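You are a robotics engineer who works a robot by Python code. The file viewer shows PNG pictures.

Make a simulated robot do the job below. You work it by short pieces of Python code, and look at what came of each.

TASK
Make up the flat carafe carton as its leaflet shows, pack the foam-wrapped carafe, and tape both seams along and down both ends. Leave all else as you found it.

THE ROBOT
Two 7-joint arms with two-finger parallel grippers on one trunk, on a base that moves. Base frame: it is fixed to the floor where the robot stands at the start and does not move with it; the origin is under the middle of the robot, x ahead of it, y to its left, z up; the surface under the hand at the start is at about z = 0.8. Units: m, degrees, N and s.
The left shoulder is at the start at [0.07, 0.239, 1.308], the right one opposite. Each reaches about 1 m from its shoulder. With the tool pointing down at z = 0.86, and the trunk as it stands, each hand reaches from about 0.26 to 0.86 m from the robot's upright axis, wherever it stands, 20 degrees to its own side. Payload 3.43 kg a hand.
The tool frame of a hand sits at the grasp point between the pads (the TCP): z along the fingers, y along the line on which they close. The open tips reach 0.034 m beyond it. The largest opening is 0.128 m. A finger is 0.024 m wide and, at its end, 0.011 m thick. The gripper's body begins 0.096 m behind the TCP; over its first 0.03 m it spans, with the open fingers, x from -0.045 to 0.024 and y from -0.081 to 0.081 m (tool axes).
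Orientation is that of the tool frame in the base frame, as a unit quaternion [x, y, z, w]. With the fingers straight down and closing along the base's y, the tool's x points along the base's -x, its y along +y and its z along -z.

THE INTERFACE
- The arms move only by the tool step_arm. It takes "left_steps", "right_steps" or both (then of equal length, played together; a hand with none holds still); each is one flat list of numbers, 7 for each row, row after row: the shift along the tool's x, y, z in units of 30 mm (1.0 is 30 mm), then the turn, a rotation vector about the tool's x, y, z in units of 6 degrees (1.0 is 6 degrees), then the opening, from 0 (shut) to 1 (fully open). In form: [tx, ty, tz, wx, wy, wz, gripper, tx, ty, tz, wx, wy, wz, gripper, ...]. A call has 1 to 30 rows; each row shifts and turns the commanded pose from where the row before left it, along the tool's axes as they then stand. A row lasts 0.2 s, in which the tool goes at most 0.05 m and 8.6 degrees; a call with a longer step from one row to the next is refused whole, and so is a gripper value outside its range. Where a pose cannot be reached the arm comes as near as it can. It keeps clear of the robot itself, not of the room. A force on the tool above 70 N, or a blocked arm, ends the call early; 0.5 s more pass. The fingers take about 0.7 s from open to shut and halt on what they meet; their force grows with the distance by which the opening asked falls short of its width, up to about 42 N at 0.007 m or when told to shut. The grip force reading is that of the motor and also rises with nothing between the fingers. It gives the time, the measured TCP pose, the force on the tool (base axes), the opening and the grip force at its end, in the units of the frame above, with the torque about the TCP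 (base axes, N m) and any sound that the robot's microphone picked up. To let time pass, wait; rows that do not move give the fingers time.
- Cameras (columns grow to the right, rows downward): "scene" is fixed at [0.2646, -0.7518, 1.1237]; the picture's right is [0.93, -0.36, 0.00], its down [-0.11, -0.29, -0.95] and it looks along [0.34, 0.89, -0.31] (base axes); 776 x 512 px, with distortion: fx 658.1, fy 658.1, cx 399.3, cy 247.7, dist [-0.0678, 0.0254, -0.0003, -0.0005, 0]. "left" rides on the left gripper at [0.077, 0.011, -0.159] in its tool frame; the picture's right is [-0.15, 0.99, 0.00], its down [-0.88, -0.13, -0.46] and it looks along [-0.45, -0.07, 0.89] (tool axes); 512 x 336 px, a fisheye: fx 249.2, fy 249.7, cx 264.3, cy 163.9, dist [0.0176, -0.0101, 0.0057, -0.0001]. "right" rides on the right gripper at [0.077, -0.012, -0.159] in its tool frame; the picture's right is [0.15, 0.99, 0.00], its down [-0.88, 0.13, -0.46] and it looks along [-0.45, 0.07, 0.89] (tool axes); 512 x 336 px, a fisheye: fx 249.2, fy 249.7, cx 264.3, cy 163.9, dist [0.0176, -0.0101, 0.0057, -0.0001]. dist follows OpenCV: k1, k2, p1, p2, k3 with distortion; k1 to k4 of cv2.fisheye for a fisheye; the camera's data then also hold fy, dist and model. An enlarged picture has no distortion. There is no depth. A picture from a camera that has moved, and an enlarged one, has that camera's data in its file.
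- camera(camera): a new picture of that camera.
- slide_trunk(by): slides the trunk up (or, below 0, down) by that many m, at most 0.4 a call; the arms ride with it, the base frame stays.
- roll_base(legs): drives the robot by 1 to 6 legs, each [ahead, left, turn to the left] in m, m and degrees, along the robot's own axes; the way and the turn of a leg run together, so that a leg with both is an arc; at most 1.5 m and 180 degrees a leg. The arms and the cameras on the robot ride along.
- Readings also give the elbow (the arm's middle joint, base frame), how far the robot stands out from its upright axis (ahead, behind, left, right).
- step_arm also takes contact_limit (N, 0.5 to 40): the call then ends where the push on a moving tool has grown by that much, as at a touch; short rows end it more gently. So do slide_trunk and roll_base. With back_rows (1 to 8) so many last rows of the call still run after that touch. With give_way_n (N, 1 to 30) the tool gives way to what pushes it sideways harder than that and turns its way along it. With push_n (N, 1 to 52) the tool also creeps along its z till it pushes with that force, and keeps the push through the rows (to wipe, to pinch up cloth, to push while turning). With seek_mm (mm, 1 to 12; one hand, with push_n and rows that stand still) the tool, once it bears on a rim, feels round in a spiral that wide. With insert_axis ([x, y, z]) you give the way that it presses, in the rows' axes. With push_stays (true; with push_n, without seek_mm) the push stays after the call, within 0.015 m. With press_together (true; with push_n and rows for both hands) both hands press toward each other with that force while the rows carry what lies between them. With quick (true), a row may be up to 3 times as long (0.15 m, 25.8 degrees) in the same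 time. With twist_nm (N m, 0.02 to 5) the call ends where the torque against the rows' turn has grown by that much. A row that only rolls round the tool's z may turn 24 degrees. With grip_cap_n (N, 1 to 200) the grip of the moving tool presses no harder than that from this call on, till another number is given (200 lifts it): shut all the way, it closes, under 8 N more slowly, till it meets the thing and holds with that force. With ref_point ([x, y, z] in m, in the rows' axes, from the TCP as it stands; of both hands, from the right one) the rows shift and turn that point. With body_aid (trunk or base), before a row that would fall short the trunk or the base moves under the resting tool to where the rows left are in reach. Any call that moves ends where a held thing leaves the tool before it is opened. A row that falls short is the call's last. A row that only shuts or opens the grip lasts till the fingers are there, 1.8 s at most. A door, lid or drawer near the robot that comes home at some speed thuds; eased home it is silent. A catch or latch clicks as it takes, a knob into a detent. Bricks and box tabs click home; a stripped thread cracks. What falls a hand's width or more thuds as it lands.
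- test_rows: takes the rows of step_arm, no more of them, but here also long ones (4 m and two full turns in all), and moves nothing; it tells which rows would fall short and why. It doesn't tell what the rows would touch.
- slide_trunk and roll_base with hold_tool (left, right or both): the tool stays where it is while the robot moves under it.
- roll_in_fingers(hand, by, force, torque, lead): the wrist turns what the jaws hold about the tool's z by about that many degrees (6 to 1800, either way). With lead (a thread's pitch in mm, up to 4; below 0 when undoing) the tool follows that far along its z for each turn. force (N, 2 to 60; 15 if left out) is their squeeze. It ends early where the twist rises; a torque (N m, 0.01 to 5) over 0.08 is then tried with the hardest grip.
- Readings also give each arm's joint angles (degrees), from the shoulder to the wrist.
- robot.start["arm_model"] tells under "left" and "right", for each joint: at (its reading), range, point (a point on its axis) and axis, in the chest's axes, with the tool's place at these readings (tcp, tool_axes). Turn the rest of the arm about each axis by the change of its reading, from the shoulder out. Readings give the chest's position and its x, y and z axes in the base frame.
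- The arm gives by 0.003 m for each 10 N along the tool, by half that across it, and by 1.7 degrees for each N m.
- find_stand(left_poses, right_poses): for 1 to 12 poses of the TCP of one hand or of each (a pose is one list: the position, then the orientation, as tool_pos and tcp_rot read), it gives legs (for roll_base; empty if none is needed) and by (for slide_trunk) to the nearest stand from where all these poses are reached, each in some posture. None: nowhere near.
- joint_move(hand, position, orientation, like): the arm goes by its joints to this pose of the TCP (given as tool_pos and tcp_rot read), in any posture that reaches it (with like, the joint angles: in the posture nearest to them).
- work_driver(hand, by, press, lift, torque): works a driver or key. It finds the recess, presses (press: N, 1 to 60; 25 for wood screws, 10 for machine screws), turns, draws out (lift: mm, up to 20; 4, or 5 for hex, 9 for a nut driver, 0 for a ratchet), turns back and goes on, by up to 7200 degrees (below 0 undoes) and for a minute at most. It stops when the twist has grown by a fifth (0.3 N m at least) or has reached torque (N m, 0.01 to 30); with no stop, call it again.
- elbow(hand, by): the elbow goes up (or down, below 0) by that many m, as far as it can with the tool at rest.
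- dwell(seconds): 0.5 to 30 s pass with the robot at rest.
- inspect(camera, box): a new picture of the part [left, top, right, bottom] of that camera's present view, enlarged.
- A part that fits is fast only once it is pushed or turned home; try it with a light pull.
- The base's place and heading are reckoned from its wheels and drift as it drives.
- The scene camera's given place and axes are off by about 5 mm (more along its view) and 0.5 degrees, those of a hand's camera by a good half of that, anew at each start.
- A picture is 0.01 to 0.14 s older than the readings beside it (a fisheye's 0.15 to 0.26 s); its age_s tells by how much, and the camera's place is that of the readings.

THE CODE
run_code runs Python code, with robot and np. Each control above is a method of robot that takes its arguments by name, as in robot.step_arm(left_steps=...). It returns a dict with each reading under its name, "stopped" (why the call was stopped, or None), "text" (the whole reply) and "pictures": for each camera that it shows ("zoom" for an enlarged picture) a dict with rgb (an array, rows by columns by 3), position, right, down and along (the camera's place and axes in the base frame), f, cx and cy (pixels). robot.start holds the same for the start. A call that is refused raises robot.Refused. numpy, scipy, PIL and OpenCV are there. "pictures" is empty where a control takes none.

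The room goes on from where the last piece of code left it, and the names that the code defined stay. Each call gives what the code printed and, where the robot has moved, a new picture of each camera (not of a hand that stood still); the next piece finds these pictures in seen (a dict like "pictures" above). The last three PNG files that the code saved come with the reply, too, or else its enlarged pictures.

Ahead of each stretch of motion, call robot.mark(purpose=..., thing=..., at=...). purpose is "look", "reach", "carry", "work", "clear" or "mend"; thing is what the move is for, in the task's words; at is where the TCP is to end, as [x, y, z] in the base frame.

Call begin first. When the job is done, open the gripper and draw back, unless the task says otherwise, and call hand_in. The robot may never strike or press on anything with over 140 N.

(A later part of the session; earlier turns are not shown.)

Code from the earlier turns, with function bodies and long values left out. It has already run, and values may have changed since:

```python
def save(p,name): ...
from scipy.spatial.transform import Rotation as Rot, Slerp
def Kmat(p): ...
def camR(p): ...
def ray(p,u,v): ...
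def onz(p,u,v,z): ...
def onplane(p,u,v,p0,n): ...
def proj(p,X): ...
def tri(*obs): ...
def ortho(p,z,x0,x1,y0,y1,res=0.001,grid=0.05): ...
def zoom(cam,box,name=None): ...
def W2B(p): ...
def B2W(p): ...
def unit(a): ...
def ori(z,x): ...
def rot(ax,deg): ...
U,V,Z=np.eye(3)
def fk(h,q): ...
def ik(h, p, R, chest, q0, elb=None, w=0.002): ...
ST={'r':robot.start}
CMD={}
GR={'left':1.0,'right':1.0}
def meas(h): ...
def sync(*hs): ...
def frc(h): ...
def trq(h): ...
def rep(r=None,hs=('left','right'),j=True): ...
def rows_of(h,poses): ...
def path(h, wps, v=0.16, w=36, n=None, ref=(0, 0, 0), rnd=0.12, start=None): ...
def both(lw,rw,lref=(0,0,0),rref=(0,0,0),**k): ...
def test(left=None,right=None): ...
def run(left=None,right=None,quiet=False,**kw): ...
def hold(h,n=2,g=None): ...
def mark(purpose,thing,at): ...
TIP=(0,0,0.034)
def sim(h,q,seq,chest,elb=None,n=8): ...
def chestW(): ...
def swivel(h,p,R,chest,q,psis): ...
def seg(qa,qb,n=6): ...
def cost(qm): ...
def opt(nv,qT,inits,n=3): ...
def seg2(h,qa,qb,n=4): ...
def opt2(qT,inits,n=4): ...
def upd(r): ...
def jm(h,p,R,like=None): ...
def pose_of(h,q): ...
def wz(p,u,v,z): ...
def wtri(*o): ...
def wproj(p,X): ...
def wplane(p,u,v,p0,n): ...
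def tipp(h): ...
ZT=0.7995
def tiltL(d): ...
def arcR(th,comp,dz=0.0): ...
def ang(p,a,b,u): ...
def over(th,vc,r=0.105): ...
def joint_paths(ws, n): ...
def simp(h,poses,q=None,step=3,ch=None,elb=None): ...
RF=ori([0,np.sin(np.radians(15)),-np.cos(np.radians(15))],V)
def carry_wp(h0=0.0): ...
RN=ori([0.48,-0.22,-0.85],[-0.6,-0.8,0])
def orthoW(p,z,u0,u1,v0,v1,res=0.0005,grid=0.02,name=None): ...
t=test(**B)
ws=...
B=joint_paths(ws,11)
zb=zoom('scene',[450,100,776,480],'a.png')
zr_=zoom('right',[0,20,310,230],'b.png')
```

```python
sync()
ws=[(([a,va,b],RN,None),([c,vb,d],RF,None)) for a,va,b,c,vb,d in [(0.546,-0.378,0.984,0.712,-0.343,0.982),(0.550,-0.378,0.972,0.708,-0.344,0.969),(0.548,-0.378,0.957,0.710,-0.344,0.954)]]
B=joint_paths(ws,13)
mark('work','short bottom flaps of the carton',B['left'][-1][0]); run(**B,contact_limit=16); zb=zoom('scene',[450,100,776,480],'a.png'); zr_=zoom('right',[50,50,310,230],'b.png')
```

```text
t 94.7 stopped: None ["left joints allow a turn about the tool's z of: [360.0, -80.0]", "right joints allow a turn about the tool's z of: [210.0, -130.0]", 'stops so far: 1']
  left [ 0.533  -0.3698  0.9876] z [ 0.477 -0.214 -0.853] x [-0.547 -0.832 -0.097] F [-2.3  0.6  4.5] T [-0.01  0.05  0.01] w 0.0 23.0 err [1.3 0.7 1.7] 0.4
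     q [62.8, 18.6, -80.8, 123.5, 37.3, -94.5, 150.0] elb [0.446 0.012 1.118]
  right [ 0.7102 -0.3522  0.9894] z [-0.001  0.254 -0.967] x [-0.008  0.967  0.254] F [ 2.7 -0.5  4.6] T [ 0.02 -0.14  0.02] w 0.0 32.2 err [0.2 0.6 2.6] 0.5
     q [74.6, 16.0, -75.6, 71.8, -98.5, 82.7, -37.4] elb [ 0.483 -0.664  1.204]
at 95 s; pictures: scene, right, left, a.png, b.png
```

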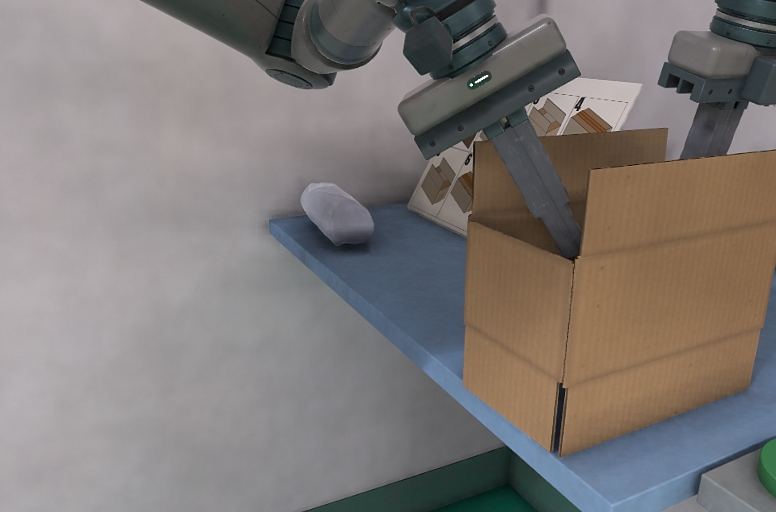

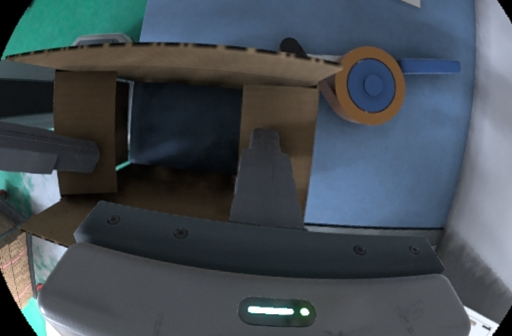

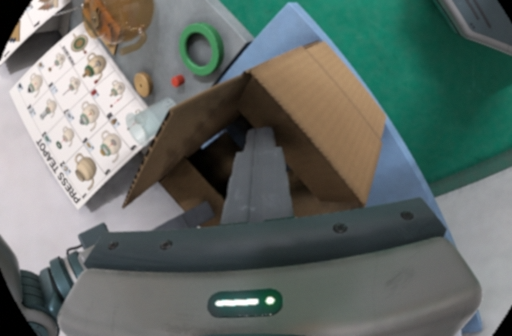

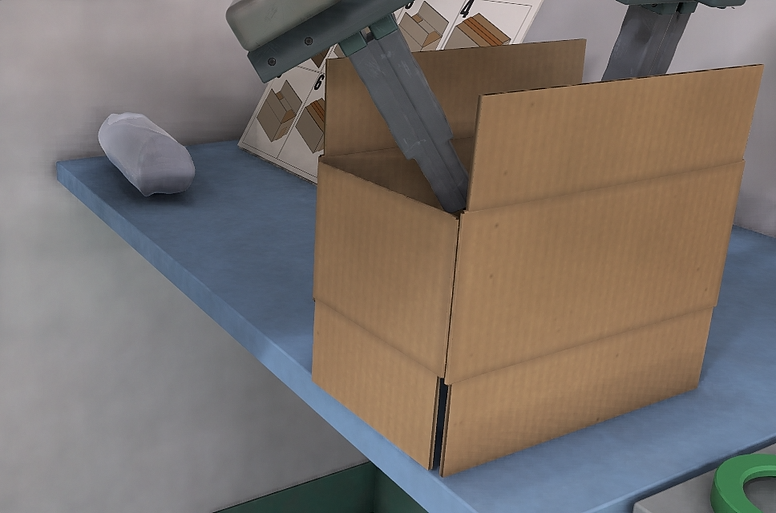

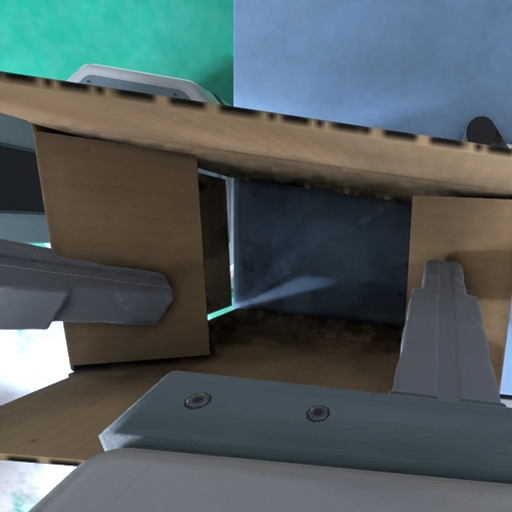

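```python
def dwell(s,hs=('left','right')):
    r=robot.dwell(seconds=s); ST['r']={**ST['r'],**r}; print(r['time_s'],[(h,frc(h).round(2),round(float(np.linalg.norm(frc(h))),2)) for h in hs]); return r
def flap_angle(p,px,hu,hz,sg,ax=0,Lf=0.065):
    o,d=ray(p,*px); o=B2W(o); d=B2W(d); ts=np.linspace(0.03,0.9,4000); X=o+np.outer(ts,d); r=np.hypot(X[:,ax]-hu,X[:,2]-hz)-Lf
    return [(X[i].round(3),round(float(np.degrees(np.arctan2(sg*(X[i,ax]-hu),X[i,2]-hz))))) for i in np.where(r[:-1]*r[1:]<0)[0]]
print('hinge',wz(zr_,36,130,0.966),wz(zr_,70,368,0.966),wz(seen['right'],318,92,0.966),wz(seen['right'],304,222,0.966))
print(flap_angle(zr_,(203,250),0.503,0.965,1),flap_angle(zr_,(410,230),0.746,0.965,-1))
for i in range(3): dwell(1.5)
```

```text
hinge [ 0.4987 -0.2986  0.966 ] [ 0.5057 -0.4238  0.966 ] [ 0.7443 -0.2966  0.966 ] [ 0.7531 -0.4064  0.966 ]
[(array([ 0.564, -0.349,  0.941]), 111), (array([ 0.552, -0.352,  0.922]), 131)] [(array([ 0.689, -0.319,  0.996]), 62), (array([ 0.686, -0.319,  0.941]), 112)]
96.2 [('left', array([-1.32,  0.93,  5.6 ]), 5.83), ('right', array([ 1.56, -0.45,  5.9 ]), 6.12)]
97.7 [('left', array([-0.52, -0.15,  4.1 ]), 4.14), ('right', array([ 1.85, -1.68,  5.4 ]), 5.95)]
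99.2 [('left', array([ 1. , -1.1,  4.4]), 4.64), ('right', array([ 1.35, -0.63,  4.5 ]), 4.74)]
at 99 s; pictures: scene
```

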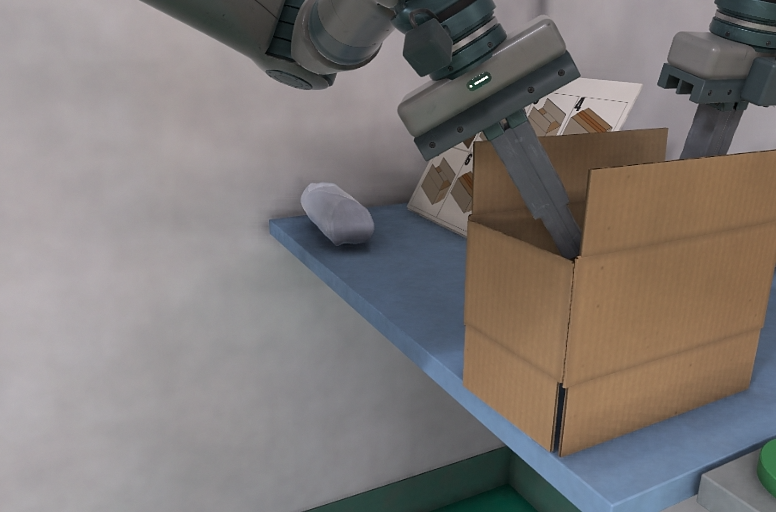

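```python
ws=[(([a,va,b],RN,None),([c,vb,d],RF,None)) for a,va,b,c,vb,d in [(0.545,-0.378,0.949,0.712,-0.344,0.947),(0.541,-0.378,0.941,0.714,-0.344,0.941)]]
B=joint_paths(ws,9)
mark('work','short bottom flaps of the carton',B['left'][-1][0]); run(**B,contact_limit=12); zb=zoom('scene',[450,100,776,480],'a.png'); zr_=zoom('right',[50,50,310,230],'b.png')
```

```text
t 101.4 stopped: None ["left joints allow a turn about the tool's z of: [360.0, -80.0]", "right joints allow a turn about the tool's z of: [210.0, -130.0]", 'stops so far: 1']
  left [ 0.5262 -0.3707  0.9713] z [ 0.481 -0.214 -0.85 ] x [-0.545 -0.833 -0.099] F [ 0.5 -1.   4.9] T [-0.07 -0.04  0.02] w 0.0 22.2 err [ 1.5 -0.2  1.4] 0.4
     q [61.0, 18.7, -82.0, 123.7, 34.8, -94.1, 150.4] elb [0.437 0.011 1.11 ]
  right [ 0.7119 -0.3527  0.9768] z [-0.004  0.254 -0.967] x [-0.006  0.967  0.254] F [-0.1  0.6  4. ] T [ 0.03 -0.01 -0.02] w 0.0 32.4 err [-2.1  0.1  3. ] 0.5
     q [73.7, 15.6, -75.9, 70.2, -98.8, 81.8, -38.6] elb [ 0.479 -0.659  1.196]
at 101 s; pictures: scene, right, left, a.png, b.png
```

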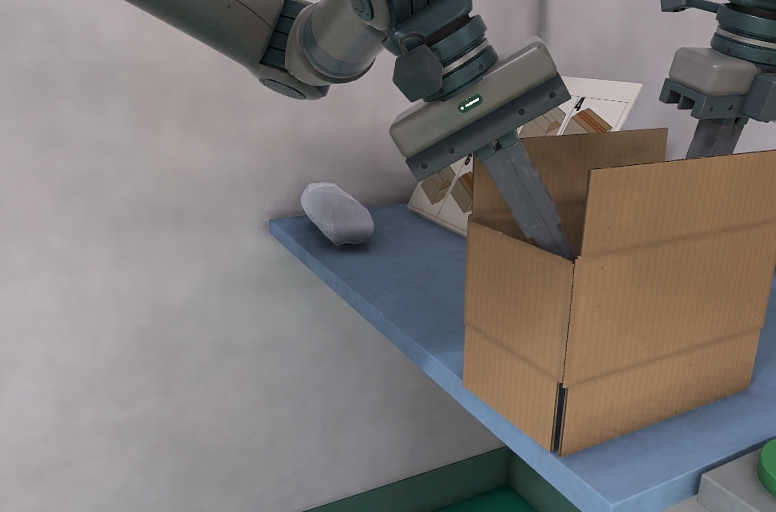

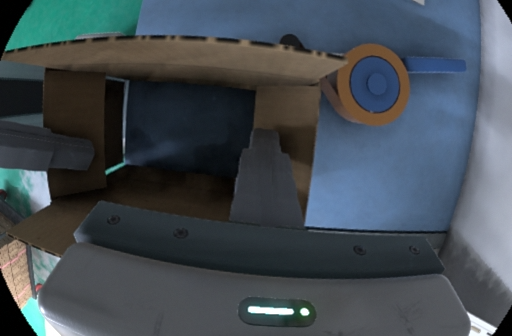

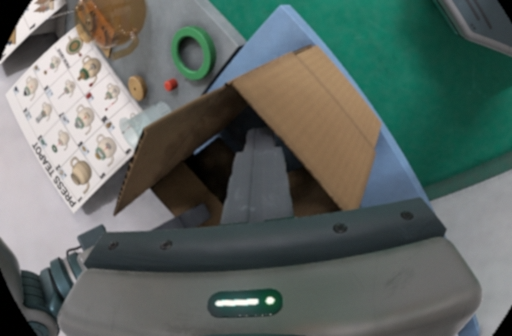

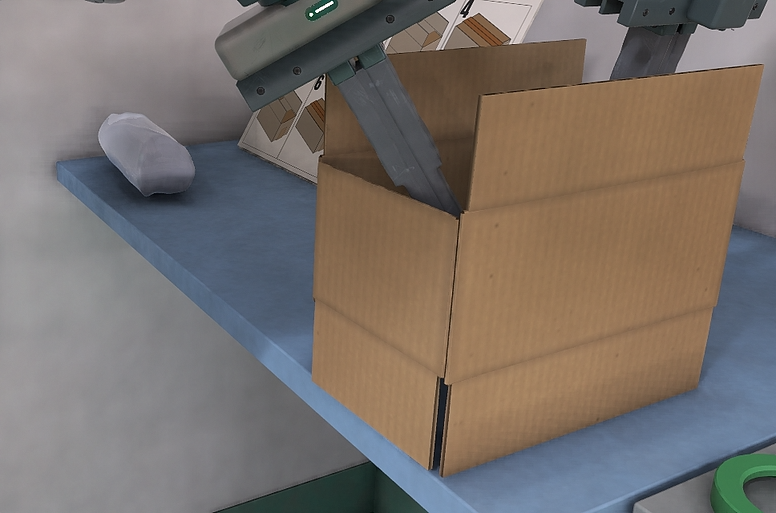

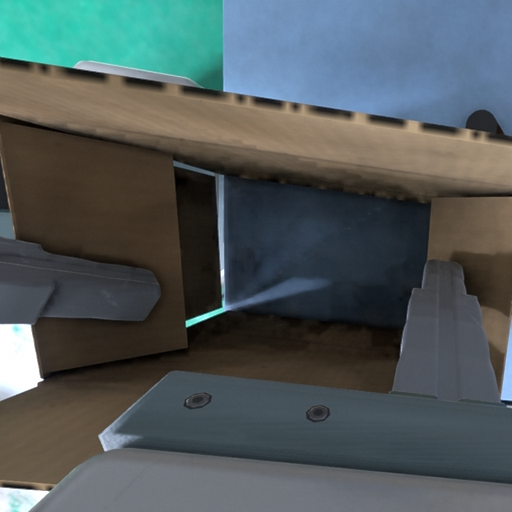

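```python
print(flap_angle(zr_,(429,230),0.746,0.965,-1))
ws=[(([a,va,b],RN,None),([c,vb,d],RF,None)) for a,va,b,c,vb,d in [(0.548,-0.378,0.960,0.710,-0.344,0.958),(0.549,-0.378,0.990,0.710,-0.344,0.990)]]
B=joint_paths(ws,7)
for k in B: B[k]=hold(k,8)+B[k]+B[k][-1:]*3
mark('clear','short bottom flaps of the carton',B['left'][-1][0]); run(**B); zb=zoom('scene',[450,100,776,480],'a.png'); zr_=zoom('right',[50,50,310,230],'b.png')
```

```text
[(array([ 0.701, -0.319,  1.012]), 44), (array([ 0.7  , -0.318,  0.919]), 135)]
t 105.0 stopped: None ["left joints allow a turn about the tool's z of: [360.0, -50.0]", "right joints allow a turn about the tool's z of: [210.0, -130.0]", 'stops so far: 1']
  left [ 0.5353 -0.371   1.0185] z [ 0.478 -0.214 -0.852] x [-0.548 -0.831 -0.099] F [ 0.2  0.2 -0.6] T [ 0.01 -0.01 -0.01] w 0.0 22.5 err [ 2.6 -0.5 -0.4] 0.4
     q [65.3, 18.0, -78.3, 124.9, 40.9, -97.4, 150.4] elb [0.451 0.003 1.139]
  right [ 0.7101 -0.3528  1.0227] z [-0.007  0.254 -0.967] x [-0.004  0.967  0.254] F [ 0.1  0.7 -0.2] T [-0.01  0.01 -0.02] w 0.0 32.6 err [ 0.1  0.  -0.1] 0.5
     q [77.0, 16.3, -74.7, 72.8, -96.6, 85.3, -36.3] elb [ 0.488 -0.664  1.221]
at 105 s; pictures: scene, right, left, a.png, b.png
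```

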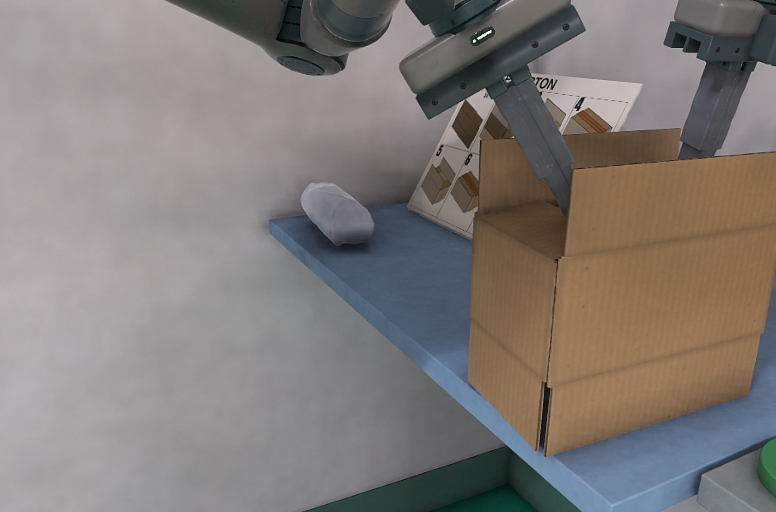

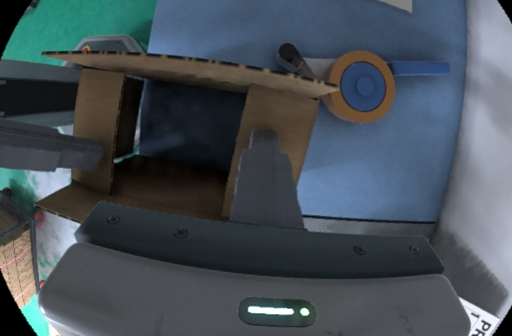

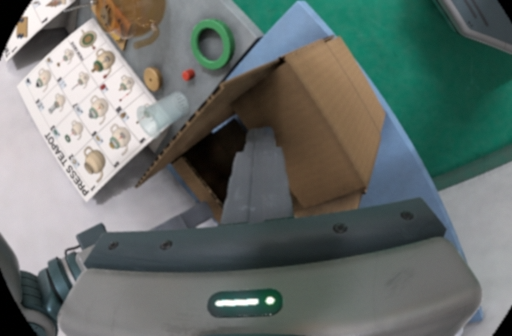

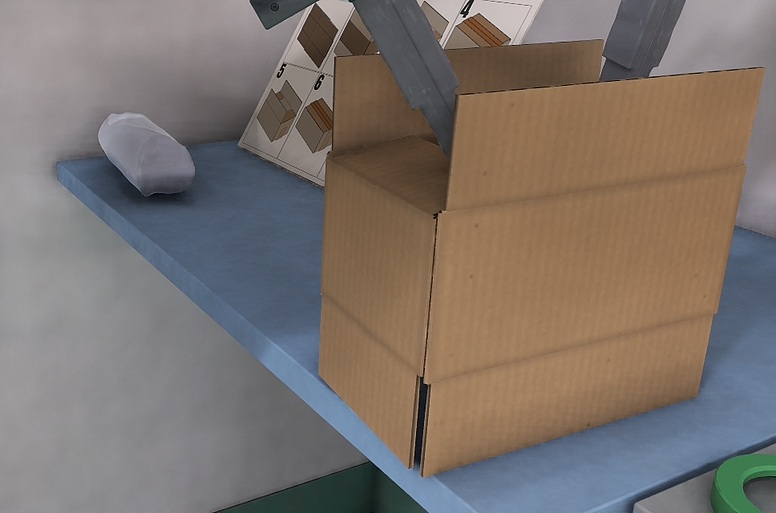

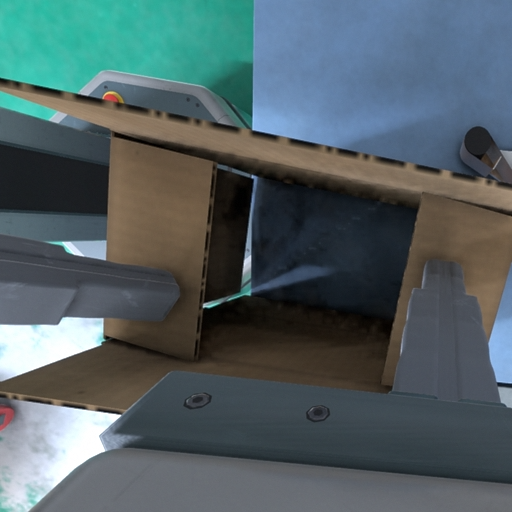

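```python
pr=seen['right']; pl=seen['left']
print('near minor edge L',wtri((zb,407,135),(zr_,216,165)))
print('left flap corners',wtri((zb,335,57),(pr,42,52)),wtri((zb,602,40),(pr,339,88)),'right near',wtri((zb,458,94),(pr,36,203),(pl,281,59)),'right far',wtri((zb,763,68),(pl,136,185)))
print('rim near L',wtri((zb,327,157),(zr_,111,136)),'rim near R',wtri((zb,434,214),(zr_,104,337),(pl,322,38)))
print('bottom',wz(zb,424,477,ZT),wz(zb,698,396,ZT),wz(zb,319,375,ZT+0.003),wz(zb,411,469,ZT+.003))
orthoW(pr,1.034,0.46,0.80,-0.48,-0.24,name='a.png'); orthoW(pl,1.034,0.46,0.80,-0.48,-0.24,name='b.png'); orthoW(pr,0.966,0.46,0.80,-0.48,-0.24,name='c.png');
```

```text
near minor edge L (array([ 0.5719, -0.3005,  0.9775]), array([0.0012, 0.0012]))
left flap corners (array([ 0.5155, -0.2875,  1.0357]), array([0.0009, 0.0009])) (array([ 0.7528, -0.2984,  1.0333]), array([0.0022, 0.0022])) right near (array([ 0.4885, -0.4243,  1.0261]), array([0.0154, 0.0056, 0.0185])) right far (array([ 0.741 , -0.4369,  1.0334]), array([0.0004, 0.0004]))
rim near L (array([ 0.5084, -0.2939,  0.9683]), array([0.0001, 0.0001])) rim near R (array([ 0.4836, -0.4209,  0.9611]), array([0.0133, 0.0063, 0.0162]))
bottom [ 0.5    -0.426   0.7995] [ 0.7347 -0.439   0.7995] [ 0.5066 -0.2968  0.8025] [ 0.4952 -0.4193  0.8025]
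at 105 s; pictures: a.png, b.png, c.png
```

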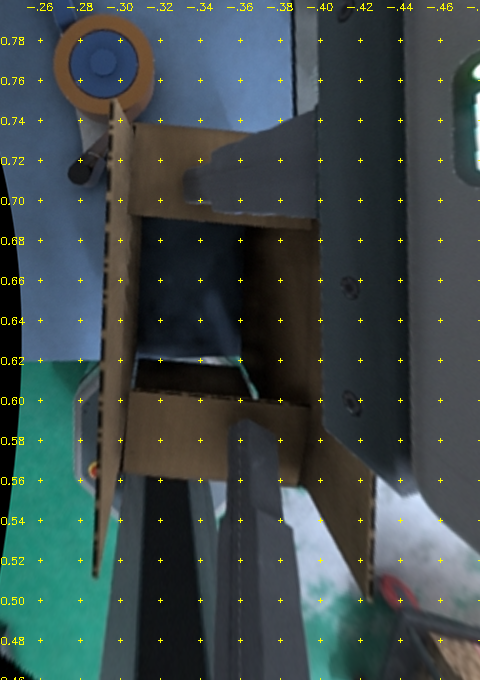

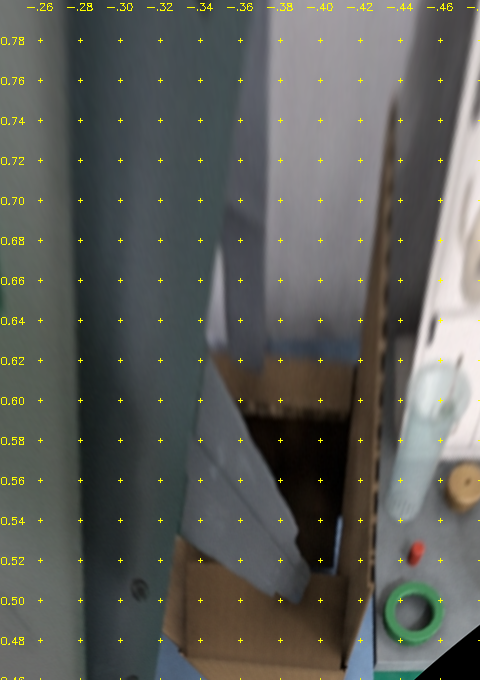

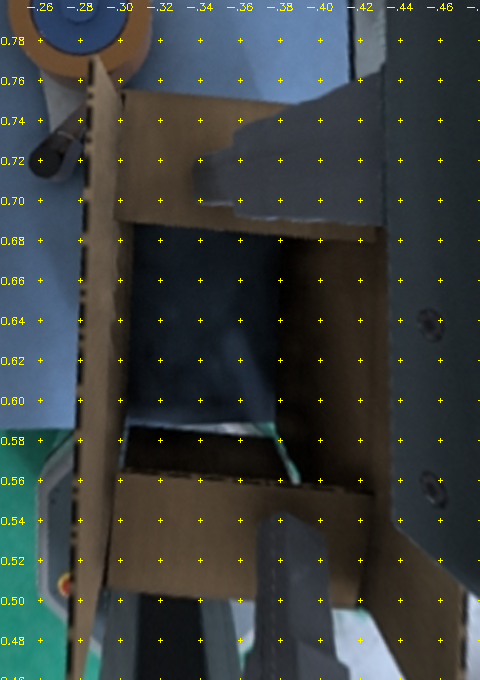

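```python
CF={'o':np.array([0.628,-0.363,0.0]),'yaw':-2.8}
def C(a,b,z): return CF['o']+rot(Z,CF['yaw']).apply([a,b,z])
def CR(R): return rot(Z,CF['yaw'])*R
def toC(p): return rot(Z,-CF['yaw']).apply(np.array(p)-CF['o'])
def sd(d): return np.sin(np.radians(d))
def cd(d): return np.cos(np.radians(d))
def LH(pitch): return CR(ori([0,-cd(pitch),-sd(pitch)],Z))
def RT(t): return CR(ori([0,sd(t),-cd(t)],V))
LREF=(-0.012,0,0.034); RREF=(0.012,0,0.034); A0=-0.048
sync()
Rmid=Slerp([0,1],Rot.concatenate([CMD['left'][1],LH(8)]))
B=both([(C(-0.07,-0.005,1.058),Rmid(0.15),0.1),(C(A0,0.082,1.06),Rmid(0.9),0.62),(C(A0,0.080,1.019),LH(8),0.62)],
       [(C(0.06,0.01,1.06),RT(15),0),(C(A0+0.02,-0.082,1.06),RT(15),0),(C(A0,-0.080,1.020),RT(15),0)],lref=LREF,rref=RREF,v=0.11,w=30)
t=test(**B)
if 'every row' in t:
    mark('reach','long bottom flaps of the carton',B['left'][-1][0]); run(**B); zb=zoom('scene',[450,100,776,480],'a.png')
```

```text
TEST every row is in reach
t 109.6 stopped: None ["left joints allow a turn about the tool's z of: [290.0, -90.0]", "right joints allow a turn about the tool's z of: [190.0, -150.0]", 'stops so far: 1']
  left [ 0.585  -0.2476  1.0362] z [-0.05  -0.989 -0.137] x [-0.007 -0.137  0.991] F [-0.7  0.3 -1. ] T [-0.02 -0.01  0.03] w 0.0791 0.1 err [-0.6  1.2  0.6] 0.2
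     q [33.0, 34.3, -33.5, 92.9, 120.5, -66.2, 108.0] elb [0.292 0.131 1.016]
  right [ 0.574  -0.4609  1.0492] z [ 0.012  0.262 -0.965] x [0.047 0.964 0.262] F [0.  0.1 0. ] T [-0.01  0.01 -0.02] w 0.0 32.8 err [-1.2 -0.  -0.5] 0.2
     q [73.4, 38.7, -71.7, 110.1, -95.0, 87.2, -18.4] elb [ 0.412 -0.819  1.217]
at 110 s; pictures: scene, right, left, a.png
```

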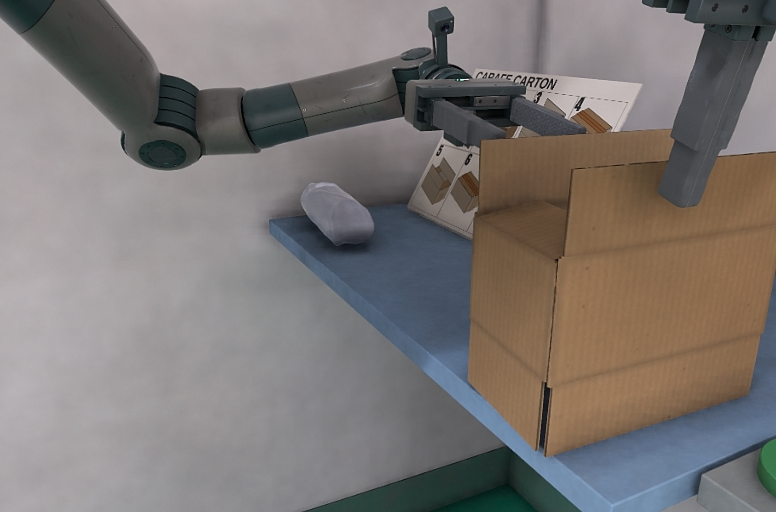

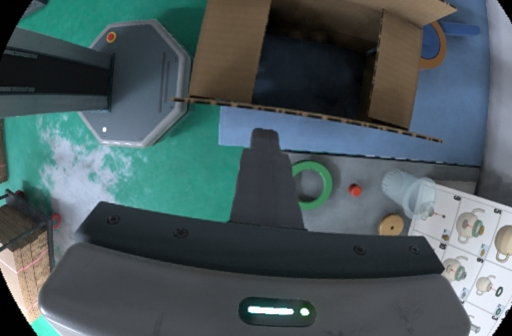

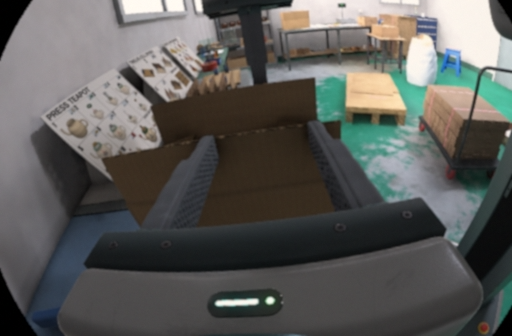

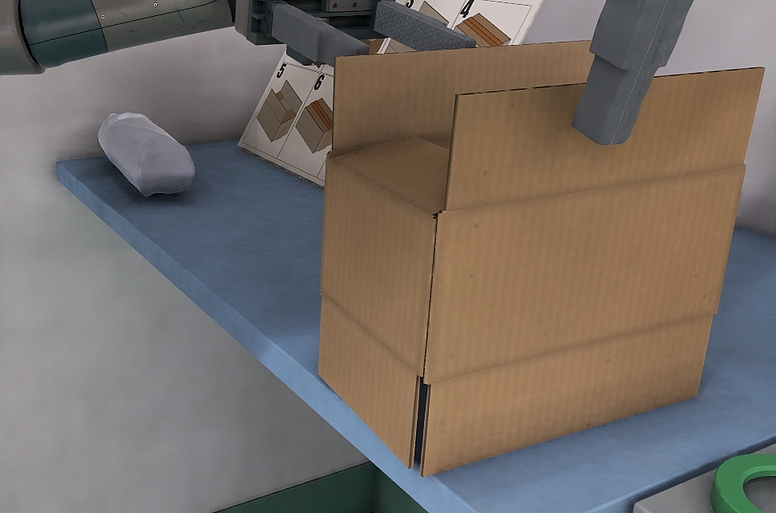

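```python
def jpaths(ws,n,refs=(TIP,TIP)):
    out={}
    for i,h in enumerate(('left','right')):
        p,R=CMD[h]; P=np.array([p+R.apply(refs[i])]+[w[i][0] for w in ws]); Rs=Rot.concatenate([R]+[w[i][1] for w in ws]); T=np.arange(len(P))
        sp=np.minimum(1,np.minimum(np.arange(n)+0.7,np.arange(n)[::-1]+0.7)/2.2); tt=np.clip(np.cumsum(sp)/sp.sum()*T[-1],0,T[-1]); sl=Slerp(T,Rs)
        out[h]=[(np.array([np.interp(t,T,P[:,k]) for k in range(3)])-sl(t).apply(refs[i]),sl(t),GR[h]) for t in tt]
    return out
def major_wp(al,zc,a0,r=0.05):
    off=0.0015-0.002*min(1,al/40)
    b=0.066-r*sd(al)+off*cd(al); z=zc+r*cd(al)+off*sd(al)
    return (C(a0,b,z),LH(8-5*al/90),None),(C(a0,-b,z),RT(15-15*al/90),None)
sync(); ZC=0.9685
B=jpaths([major_wp(a,ZC,A0) for a in (0,12,25,38,51,64,77,88)],18,(LREF,RREF)); t=test(**B)
if 'every row' in t:
    mark('work','long bottom flaps of the carton',B['left'][-1][0]); run(**B,contact_limit=22); zb=zoom('scene',[450,100,776,480],'a.png')
```

```text
TEST every row is in reach
t 112.1 stopped: stopped in row 9 (left hand): the force on the tool changed by as much as was asked; the commanded pose now lies on the row's line, as far along as the tool got ["left joints allow a turn about the tool's z of: [280.0, -90.0]", "right joints allow a turn about the tool's z of: [190.0, -150.0]", 'stops so far: 1', "stopped in row 9 (left hand): the force on the tool changed by as much as was asked; the commanded pose now lies on the row's line, as far along as the tool got"]
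  left [ 0.5847 -0.2719  1.034 ] z [-0.049 -0.992 -0.117] x [-0.003 -0.117  0.993] F [0.3 6.6 0. ] T [ 0.12 -0.02 -0.07] w 0.0791 0.2 err [ 2.3 39.5 50.4] 3.6
     q [32.9, 32.0, -34.3, 93.0, 119.2, -64.3, 108.5] elb [0.294 0.111 1.007]
  right [ 0.5781 -0.4332  1.0503] z [ 0.013  0.166 -0.986] x [0.057 0.984 0.166] F [-1.  -6.8  0.6] T [-0.17 -0.02  0.  ] w 0.0 32.2 err [ -0.5 -44.4  46.6] 9.3
     q [76.0, 32.7, -74.3, 107.8, -96.9, 91.6, -13.8] elb [ 0.44  -0.781  1.227]
at 112 s; pictures: scene, right, left, a.png
```

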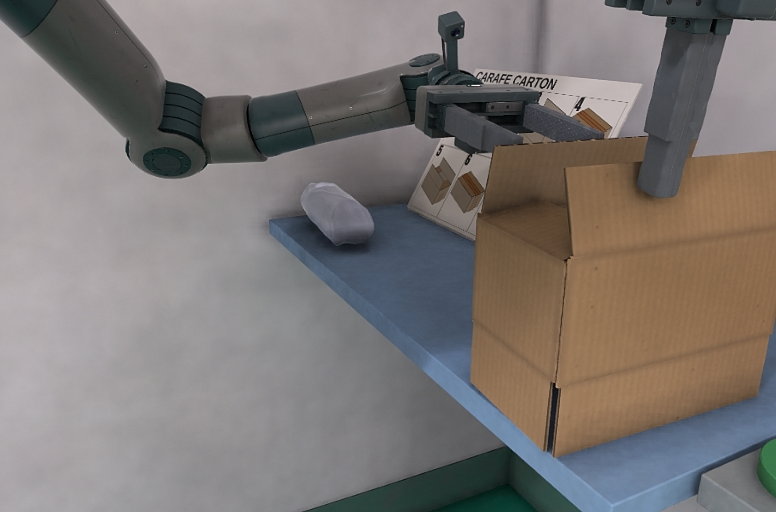

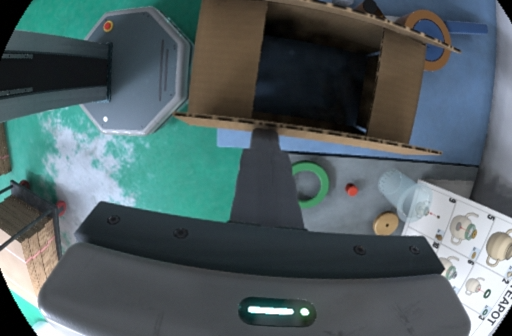

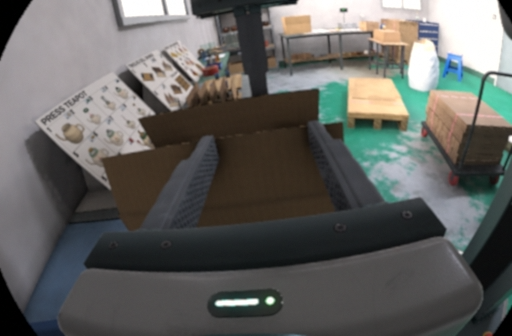

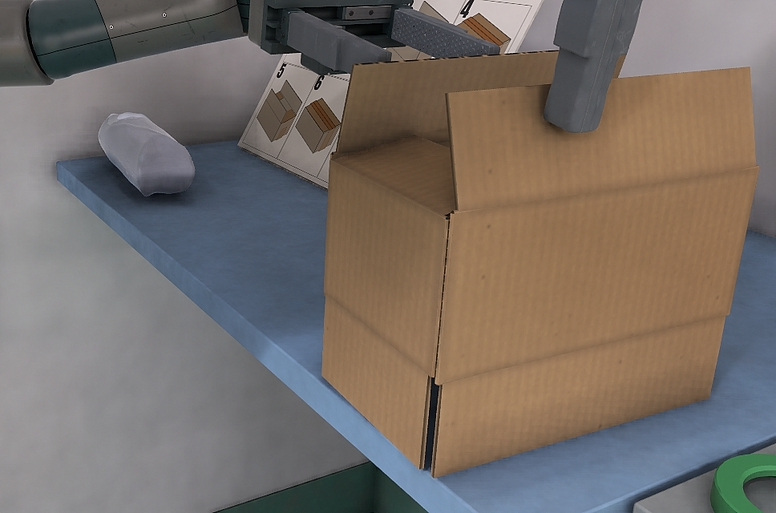

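```python
zoom('scene',[465,180,595,275],'a.png'); zoom('right',[170,0,310,140],'b.png'); zoom('right',[330,10,470,160],'c.png')
```

```text
at 112 s; pictures: a.png, b.png, c.png
```

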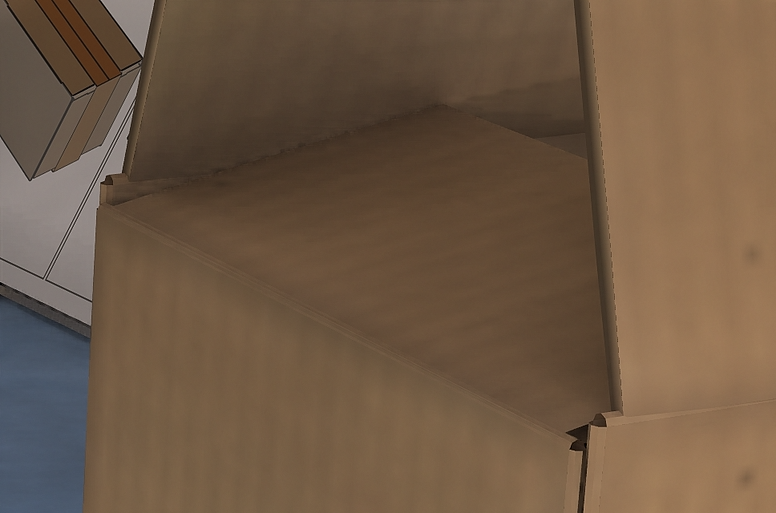

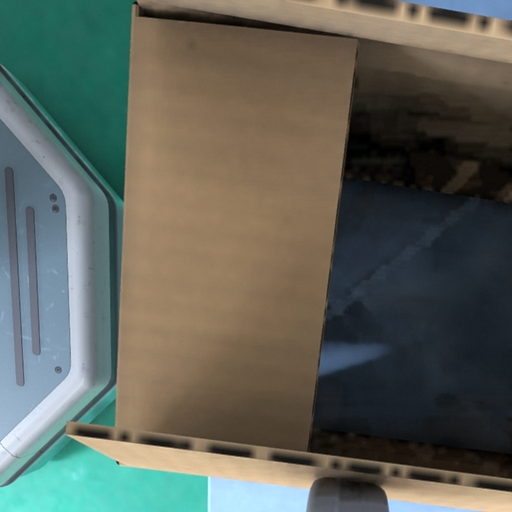

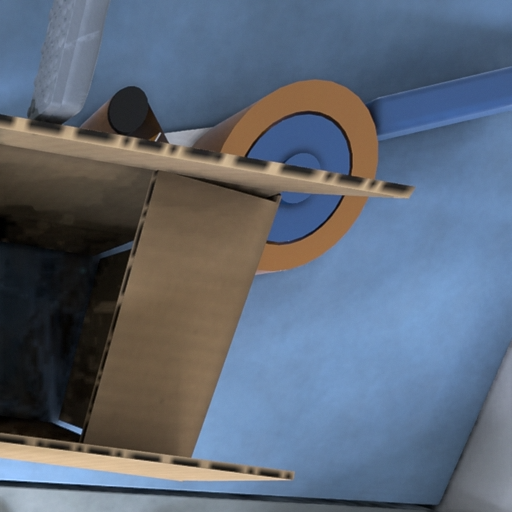

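```python
def refp(h,ref):
    p,R=meas(h); return p+R.apply(ref)
print(toC(refp('left',LREF)),toC(refp('right',RREF)))
B=jpaths([major_wp(a,ZC,A0,r=0.052) for a in (29,)],5,(LREF,RREF))
for k in B: B[k]+=B[k][-1:]*2
run(**B); print(toC(refp('left',LREF)),toC(refp('right',RREF))); zoom('scene',[465,180,595,275],'a.png');
```

```text
[-0.0477  0.0565  1.0181] [-0.0461 -0.0551  1.0188]
t 113.5 stopped: None ["left joints allow a turn about the tool's z of: [280.0, -90.0]", "right joints allow a turn about the tool's z of: [190.0, -150.0]", 'stops so far: 1']
  left [ 0.5852 -0.2755  1.0333] z [-0.044 -0.991 -0.124] x [-0.005 -0.124  0.992] F [-2.  36.   5.9] T [ 0.4   0.08 -0.26] w 0.0791 0.1 err [ 1.6 12.   3.6] 0.8
     q [33.1, 31.5, -34.6, 92.6, 118.7, -64.2, 108.6] elb [0.298 0.112 1.01 ]
  right [ 0.5762 -0.4288  1.0496] z [ 0.006  0.134 -0.991] x [0.052 0.99  0.134] F [ -2.3 -36.1  14.6] T [-1.    0.06  0.01] w 0.0 32.5 err [-1.  -9.6  4.2] 2.5
     q [76.6, 31.2, -75.0, 106.7, -97.2, 93.2, -13.6] elb [ 0.446 -0.77   1.228]
[-0.0469  0.0531  1.0172] [-0.0486 -0.0518  1.0175]
at 114 s; pictures: scene, right, left, a.png
```

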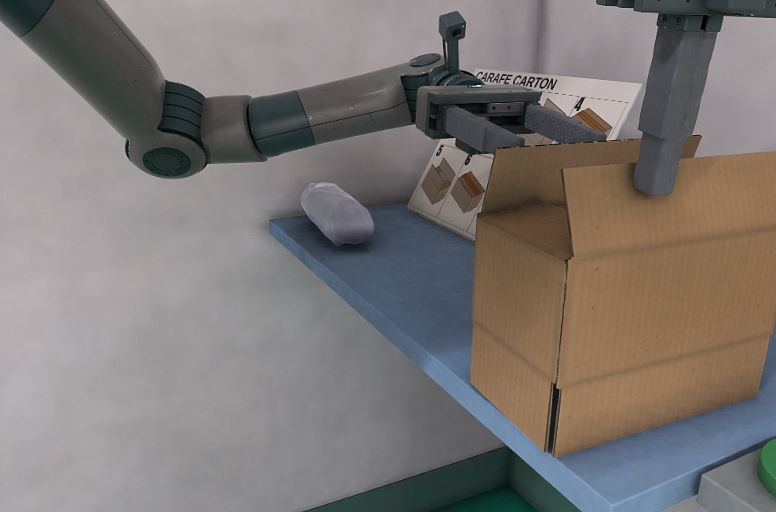

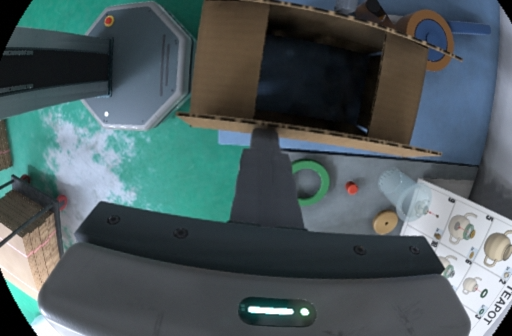

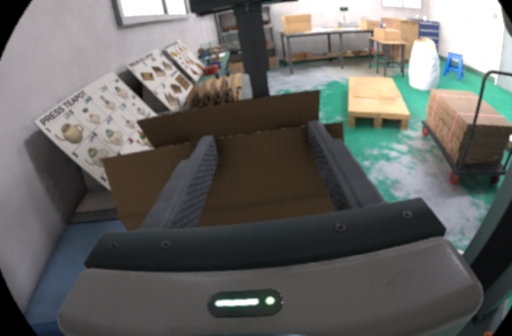

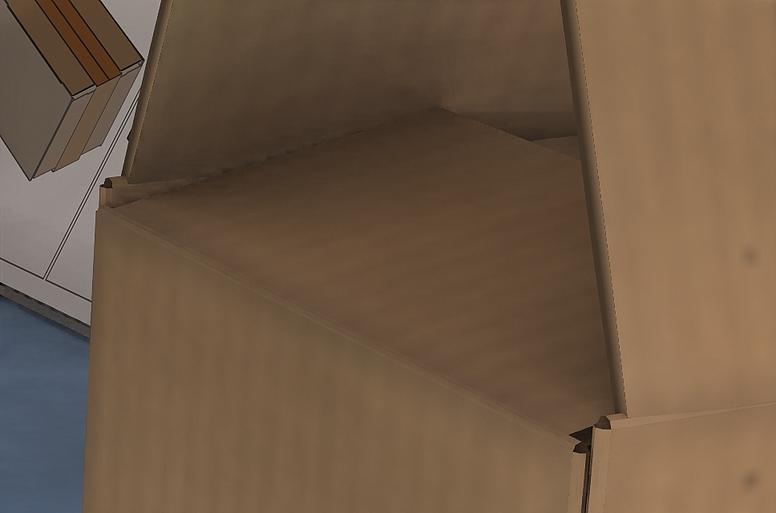

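```python
RN2=CR(ori([0.27,-0.15,-0.95],[-0.45,-0.9,0])); RF2=CR(ori([-0.03,0.15,-0.98],V))
Rmid=Slerp([0,1],Rot.concatenate([LH(8),RN2]))
B=both([(C(A0,0.085,1.032),LH(8),0.62),(C(A0,0.088,1.07),Rmid(0.12),0.5),(C(-0.075,0.0,1.062),Rmid(0.95),0.0),(C(-0.075,-0.003,0.99),RN2,0.0)],
       [(C(A0,-0.088,1.02),RT(15),0),(C(A0,-0.09,1.06),RT(15),0),(C(0.07,0.0,1.06),RF2,0),(C(0.075,0.003,0.99),RF2,0)],lref=TIP,rref=TIP,v=0.11,w=32)
t=test(**B)
if 'every row' in t:
    mark('mend','short bottom flaps of the carton',B['left'][-1][0]); run(**B); zb=zoom('scene',[450,100,776,480],'a.png')
    pr=robot.camera(camera='right')['pictures']['right']; orthoW(pr,0.966,0.46,0.80,-0.48,-0.24,name='c.png')
```

```text
TEST every row is in reach
t 118.2 stopped: None ["left joints allow a turn about the tool's z of: [350.0, -30.0]", "right joints allow a turn about the tool's z of: [210.0, -140.0]", 'stops so far: 1']
  left [ 0.5428 -0.3598  1.0245] z [ 0.261 -0.168 -0.951] x [-0.487 -0.873  0.021] F [ 0.4 -0.3  0. ] T [-0.01  0.03  0.01] w 0.0006 0.0 err [-1.2 -3.   2.2] 0.7
     q [69.8, 18.4, -75.5, 116.4, 59.8, -95.7, 151.6] elb [0.465 0.007 1.171]
  right [ 0.7023 -0.3655  1.0217] z [-0.026  0.154 -0.988] x [0.043 0.987 0.153] F [-0.3  0.4  0.5] T [ 0.02  0.04 -0.03] w 0.0 32.3 err [-1.5  3.4 -1.9] 0.6
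     q [78.3, 15.8, -76.8, 73.3, -97.7, 89.5, -31.8] elb [ 0.487 -0.662  1.23 ]
at 118 s; pictures: scene, right, left, a.png, c.png
```

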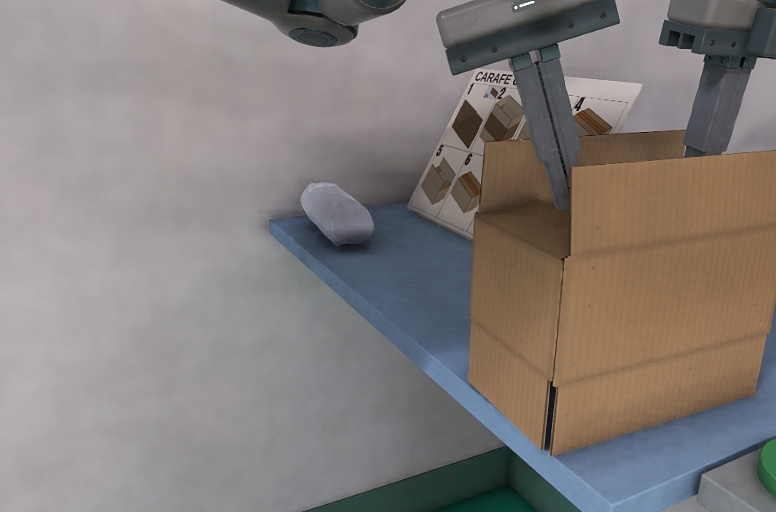

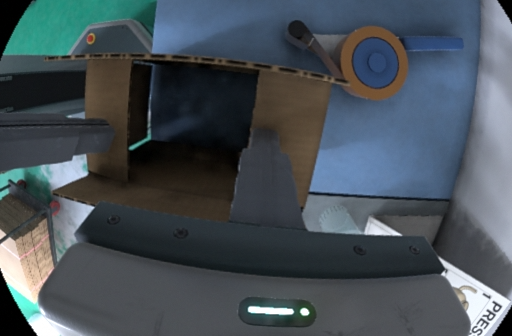

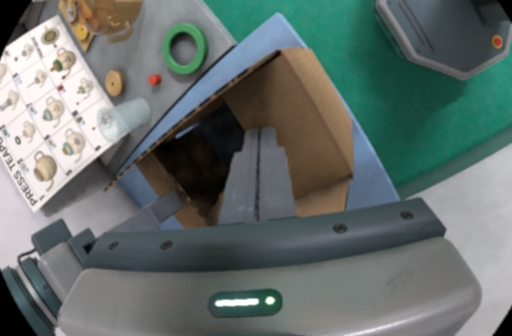

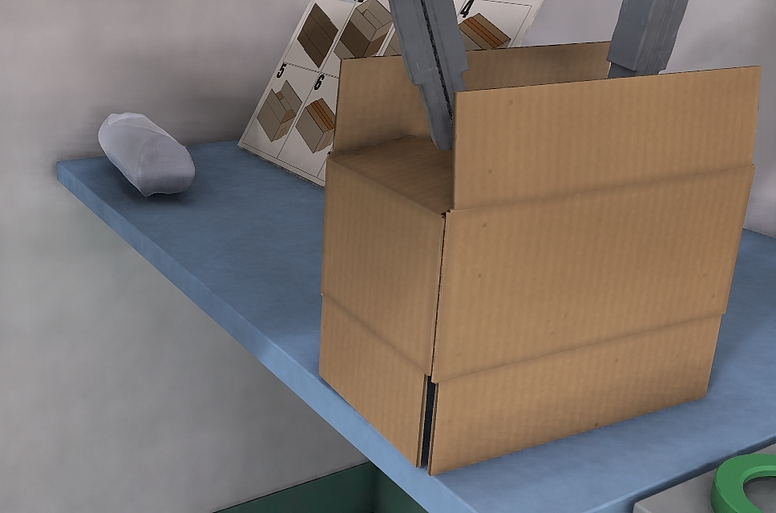

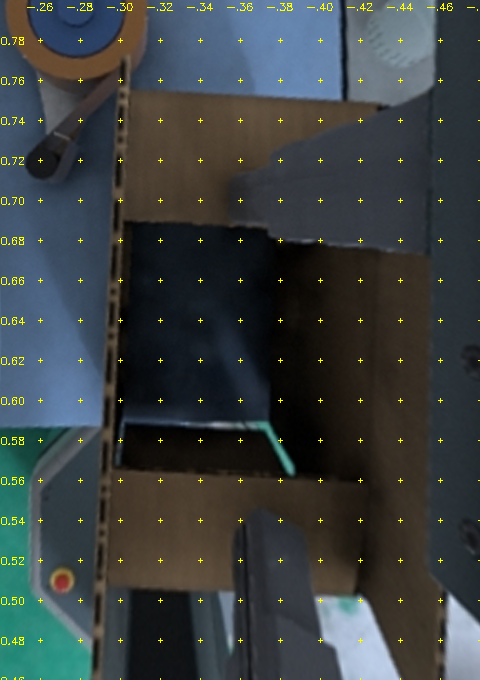

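```python
def minor_wp(al,zc,r=0.042,bl=-0.003,br=0.003):
    a=0.1225-r*sd(al); z=zc+r*cd(al)
    return (C(-a+0.015,bl,z+0.0045),RN2,None),(C(a-0.011,br,z+0.0018),RF2,None)
sync()
B=jpaths([minor_wp(a,0.9655) for a in (80,95,110,125,140,155)],14)
mark('mend','short bottom flaps of the carton',B['left'][-1][0]); run(**B,contact_limit=14); zr_=zoom('right',[200,50,350,200],'b.png')
```

```text
t 121.9 stopped: None ["left joints allow a turn about the tool's z of: [360.0, -40.0]", "right joints allow a turn about the tool's z of: [210.0, -130.0]", 'stops so far: 1']
  left [ 0.5308 -0.3568  0.9645] z [ 0.268 -0.166 -0.949] x [-0.497 -0.867  0.011] F [1.5 0.2 2.7] T [-0.   -0.05  0.  ] w 0.0 0.1 err [ 1.6 -0.8  0.2] 0.4
     q [64.8, 19.4, -80.0, 116.6, 52.6, -92.2, 151.2] elb [0.445 0.016 1.136]
  right [ 0.7203 -0.3691  0.9634] z [-0.027  0.153 -0.988] x [0.053 0.987 0.152] F [-2.1 -1.6  0.8] T [-0.03  0.08 -0.02] w 0.0 31.8 err [-2.2  0.6  0.6] 0.2
     q [74.9, 13.5, -78.5, 65.4, -99.9, 85.0, -37.0] elb [ 0.483 -0.644  1.204]
at 122 s; pictures: scene, right, left, b.png
```

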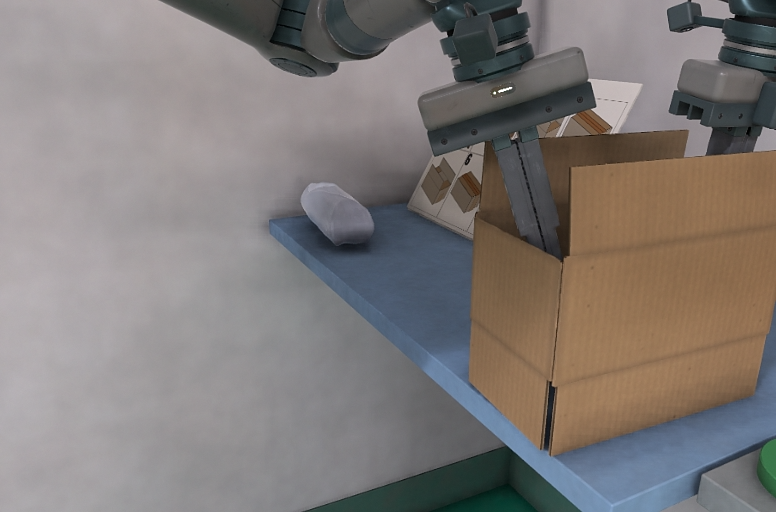

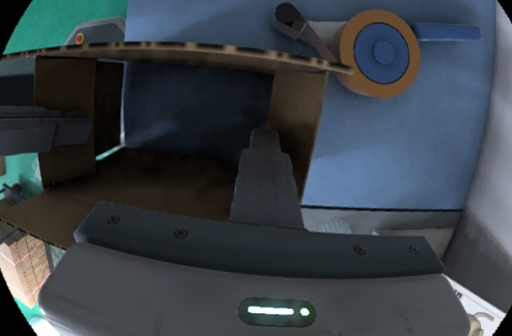

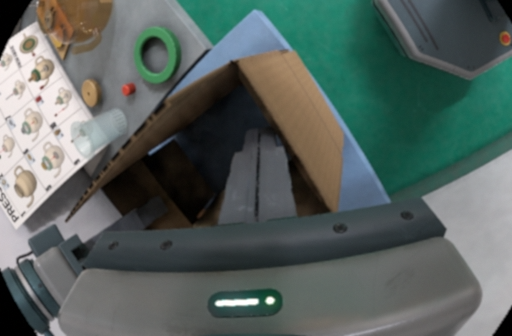

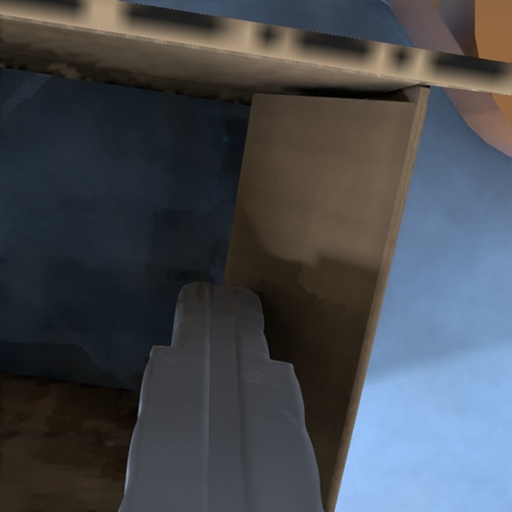

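```python
print(flap_angle(zr_,(240,190),0.7515,0.9655,-1))
ws=[minor_wp(a,0.9655) for a in (130,105)]+[((C(-0.067,-0.003,1.0),RN2,None),(C(0.069,0.003,1.0),RF2,None))]
B=jpaths(ws,8)
for k in B: B[k]=hold(k,12)+B[k]
mark('clear','short bottom flaps of the carton',B['left'][-1][0]); run(**B); zb=zoom('scene',[450,100,776,480],'a.png'); zc=zoom('scene',[465,180,595,275],'b.png')
pr=robot.camera(camera='right')['pictures']['right']; orthoW(pr,0.966,0.46,0.80,-0.48,-0.24,name='c.png');
```

```text
[(array([ 0.719, -0.324,  1.022]), 30), (array([ 0.722, -0.33 ,  0.908]), 153)]
t 126.5 stopped: None ["left joints allow a turn about the tool's z of: [340.0, -30.0]", "right joints allow a turn about the tool's z of: [200.0, -140.0]", 'stops so far: 1']
  left [ 0.5529 -0.3573  1.0327] z [ 0.266 -0.162 -0.95 ] x [-0.496 -0.868  0.009] F [-0.5 -0.4  0.7] T [ 0.03 -0.04  0.02] w 0.0004 0.1 err [ 0.9 -0.2  0.4] 0.3
     q [71.0, 18.3, -75.4, 115.2, 60.5, -95.7, 150.0] elb [0.467 0.01  1.182]
  right [ 0.698  -0.3678  1.0324] z [-0.026  0.155 -0.988] x [0.051 0.987 0.153] F [ 0.1 -0.1  0.4] T [ 0.02  0.02 -0.02] w 0.0 32.6 err [ 0.1  0.8 -1.2] 0.2
     q [79.1, 16.6, -76.6, 74.8, -97.0, 90.2, -30.4] elb [ 0.485 -0.665  1.238]
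at 127 s; pictures: scene, right, left, a.png, b.png, c.png
```

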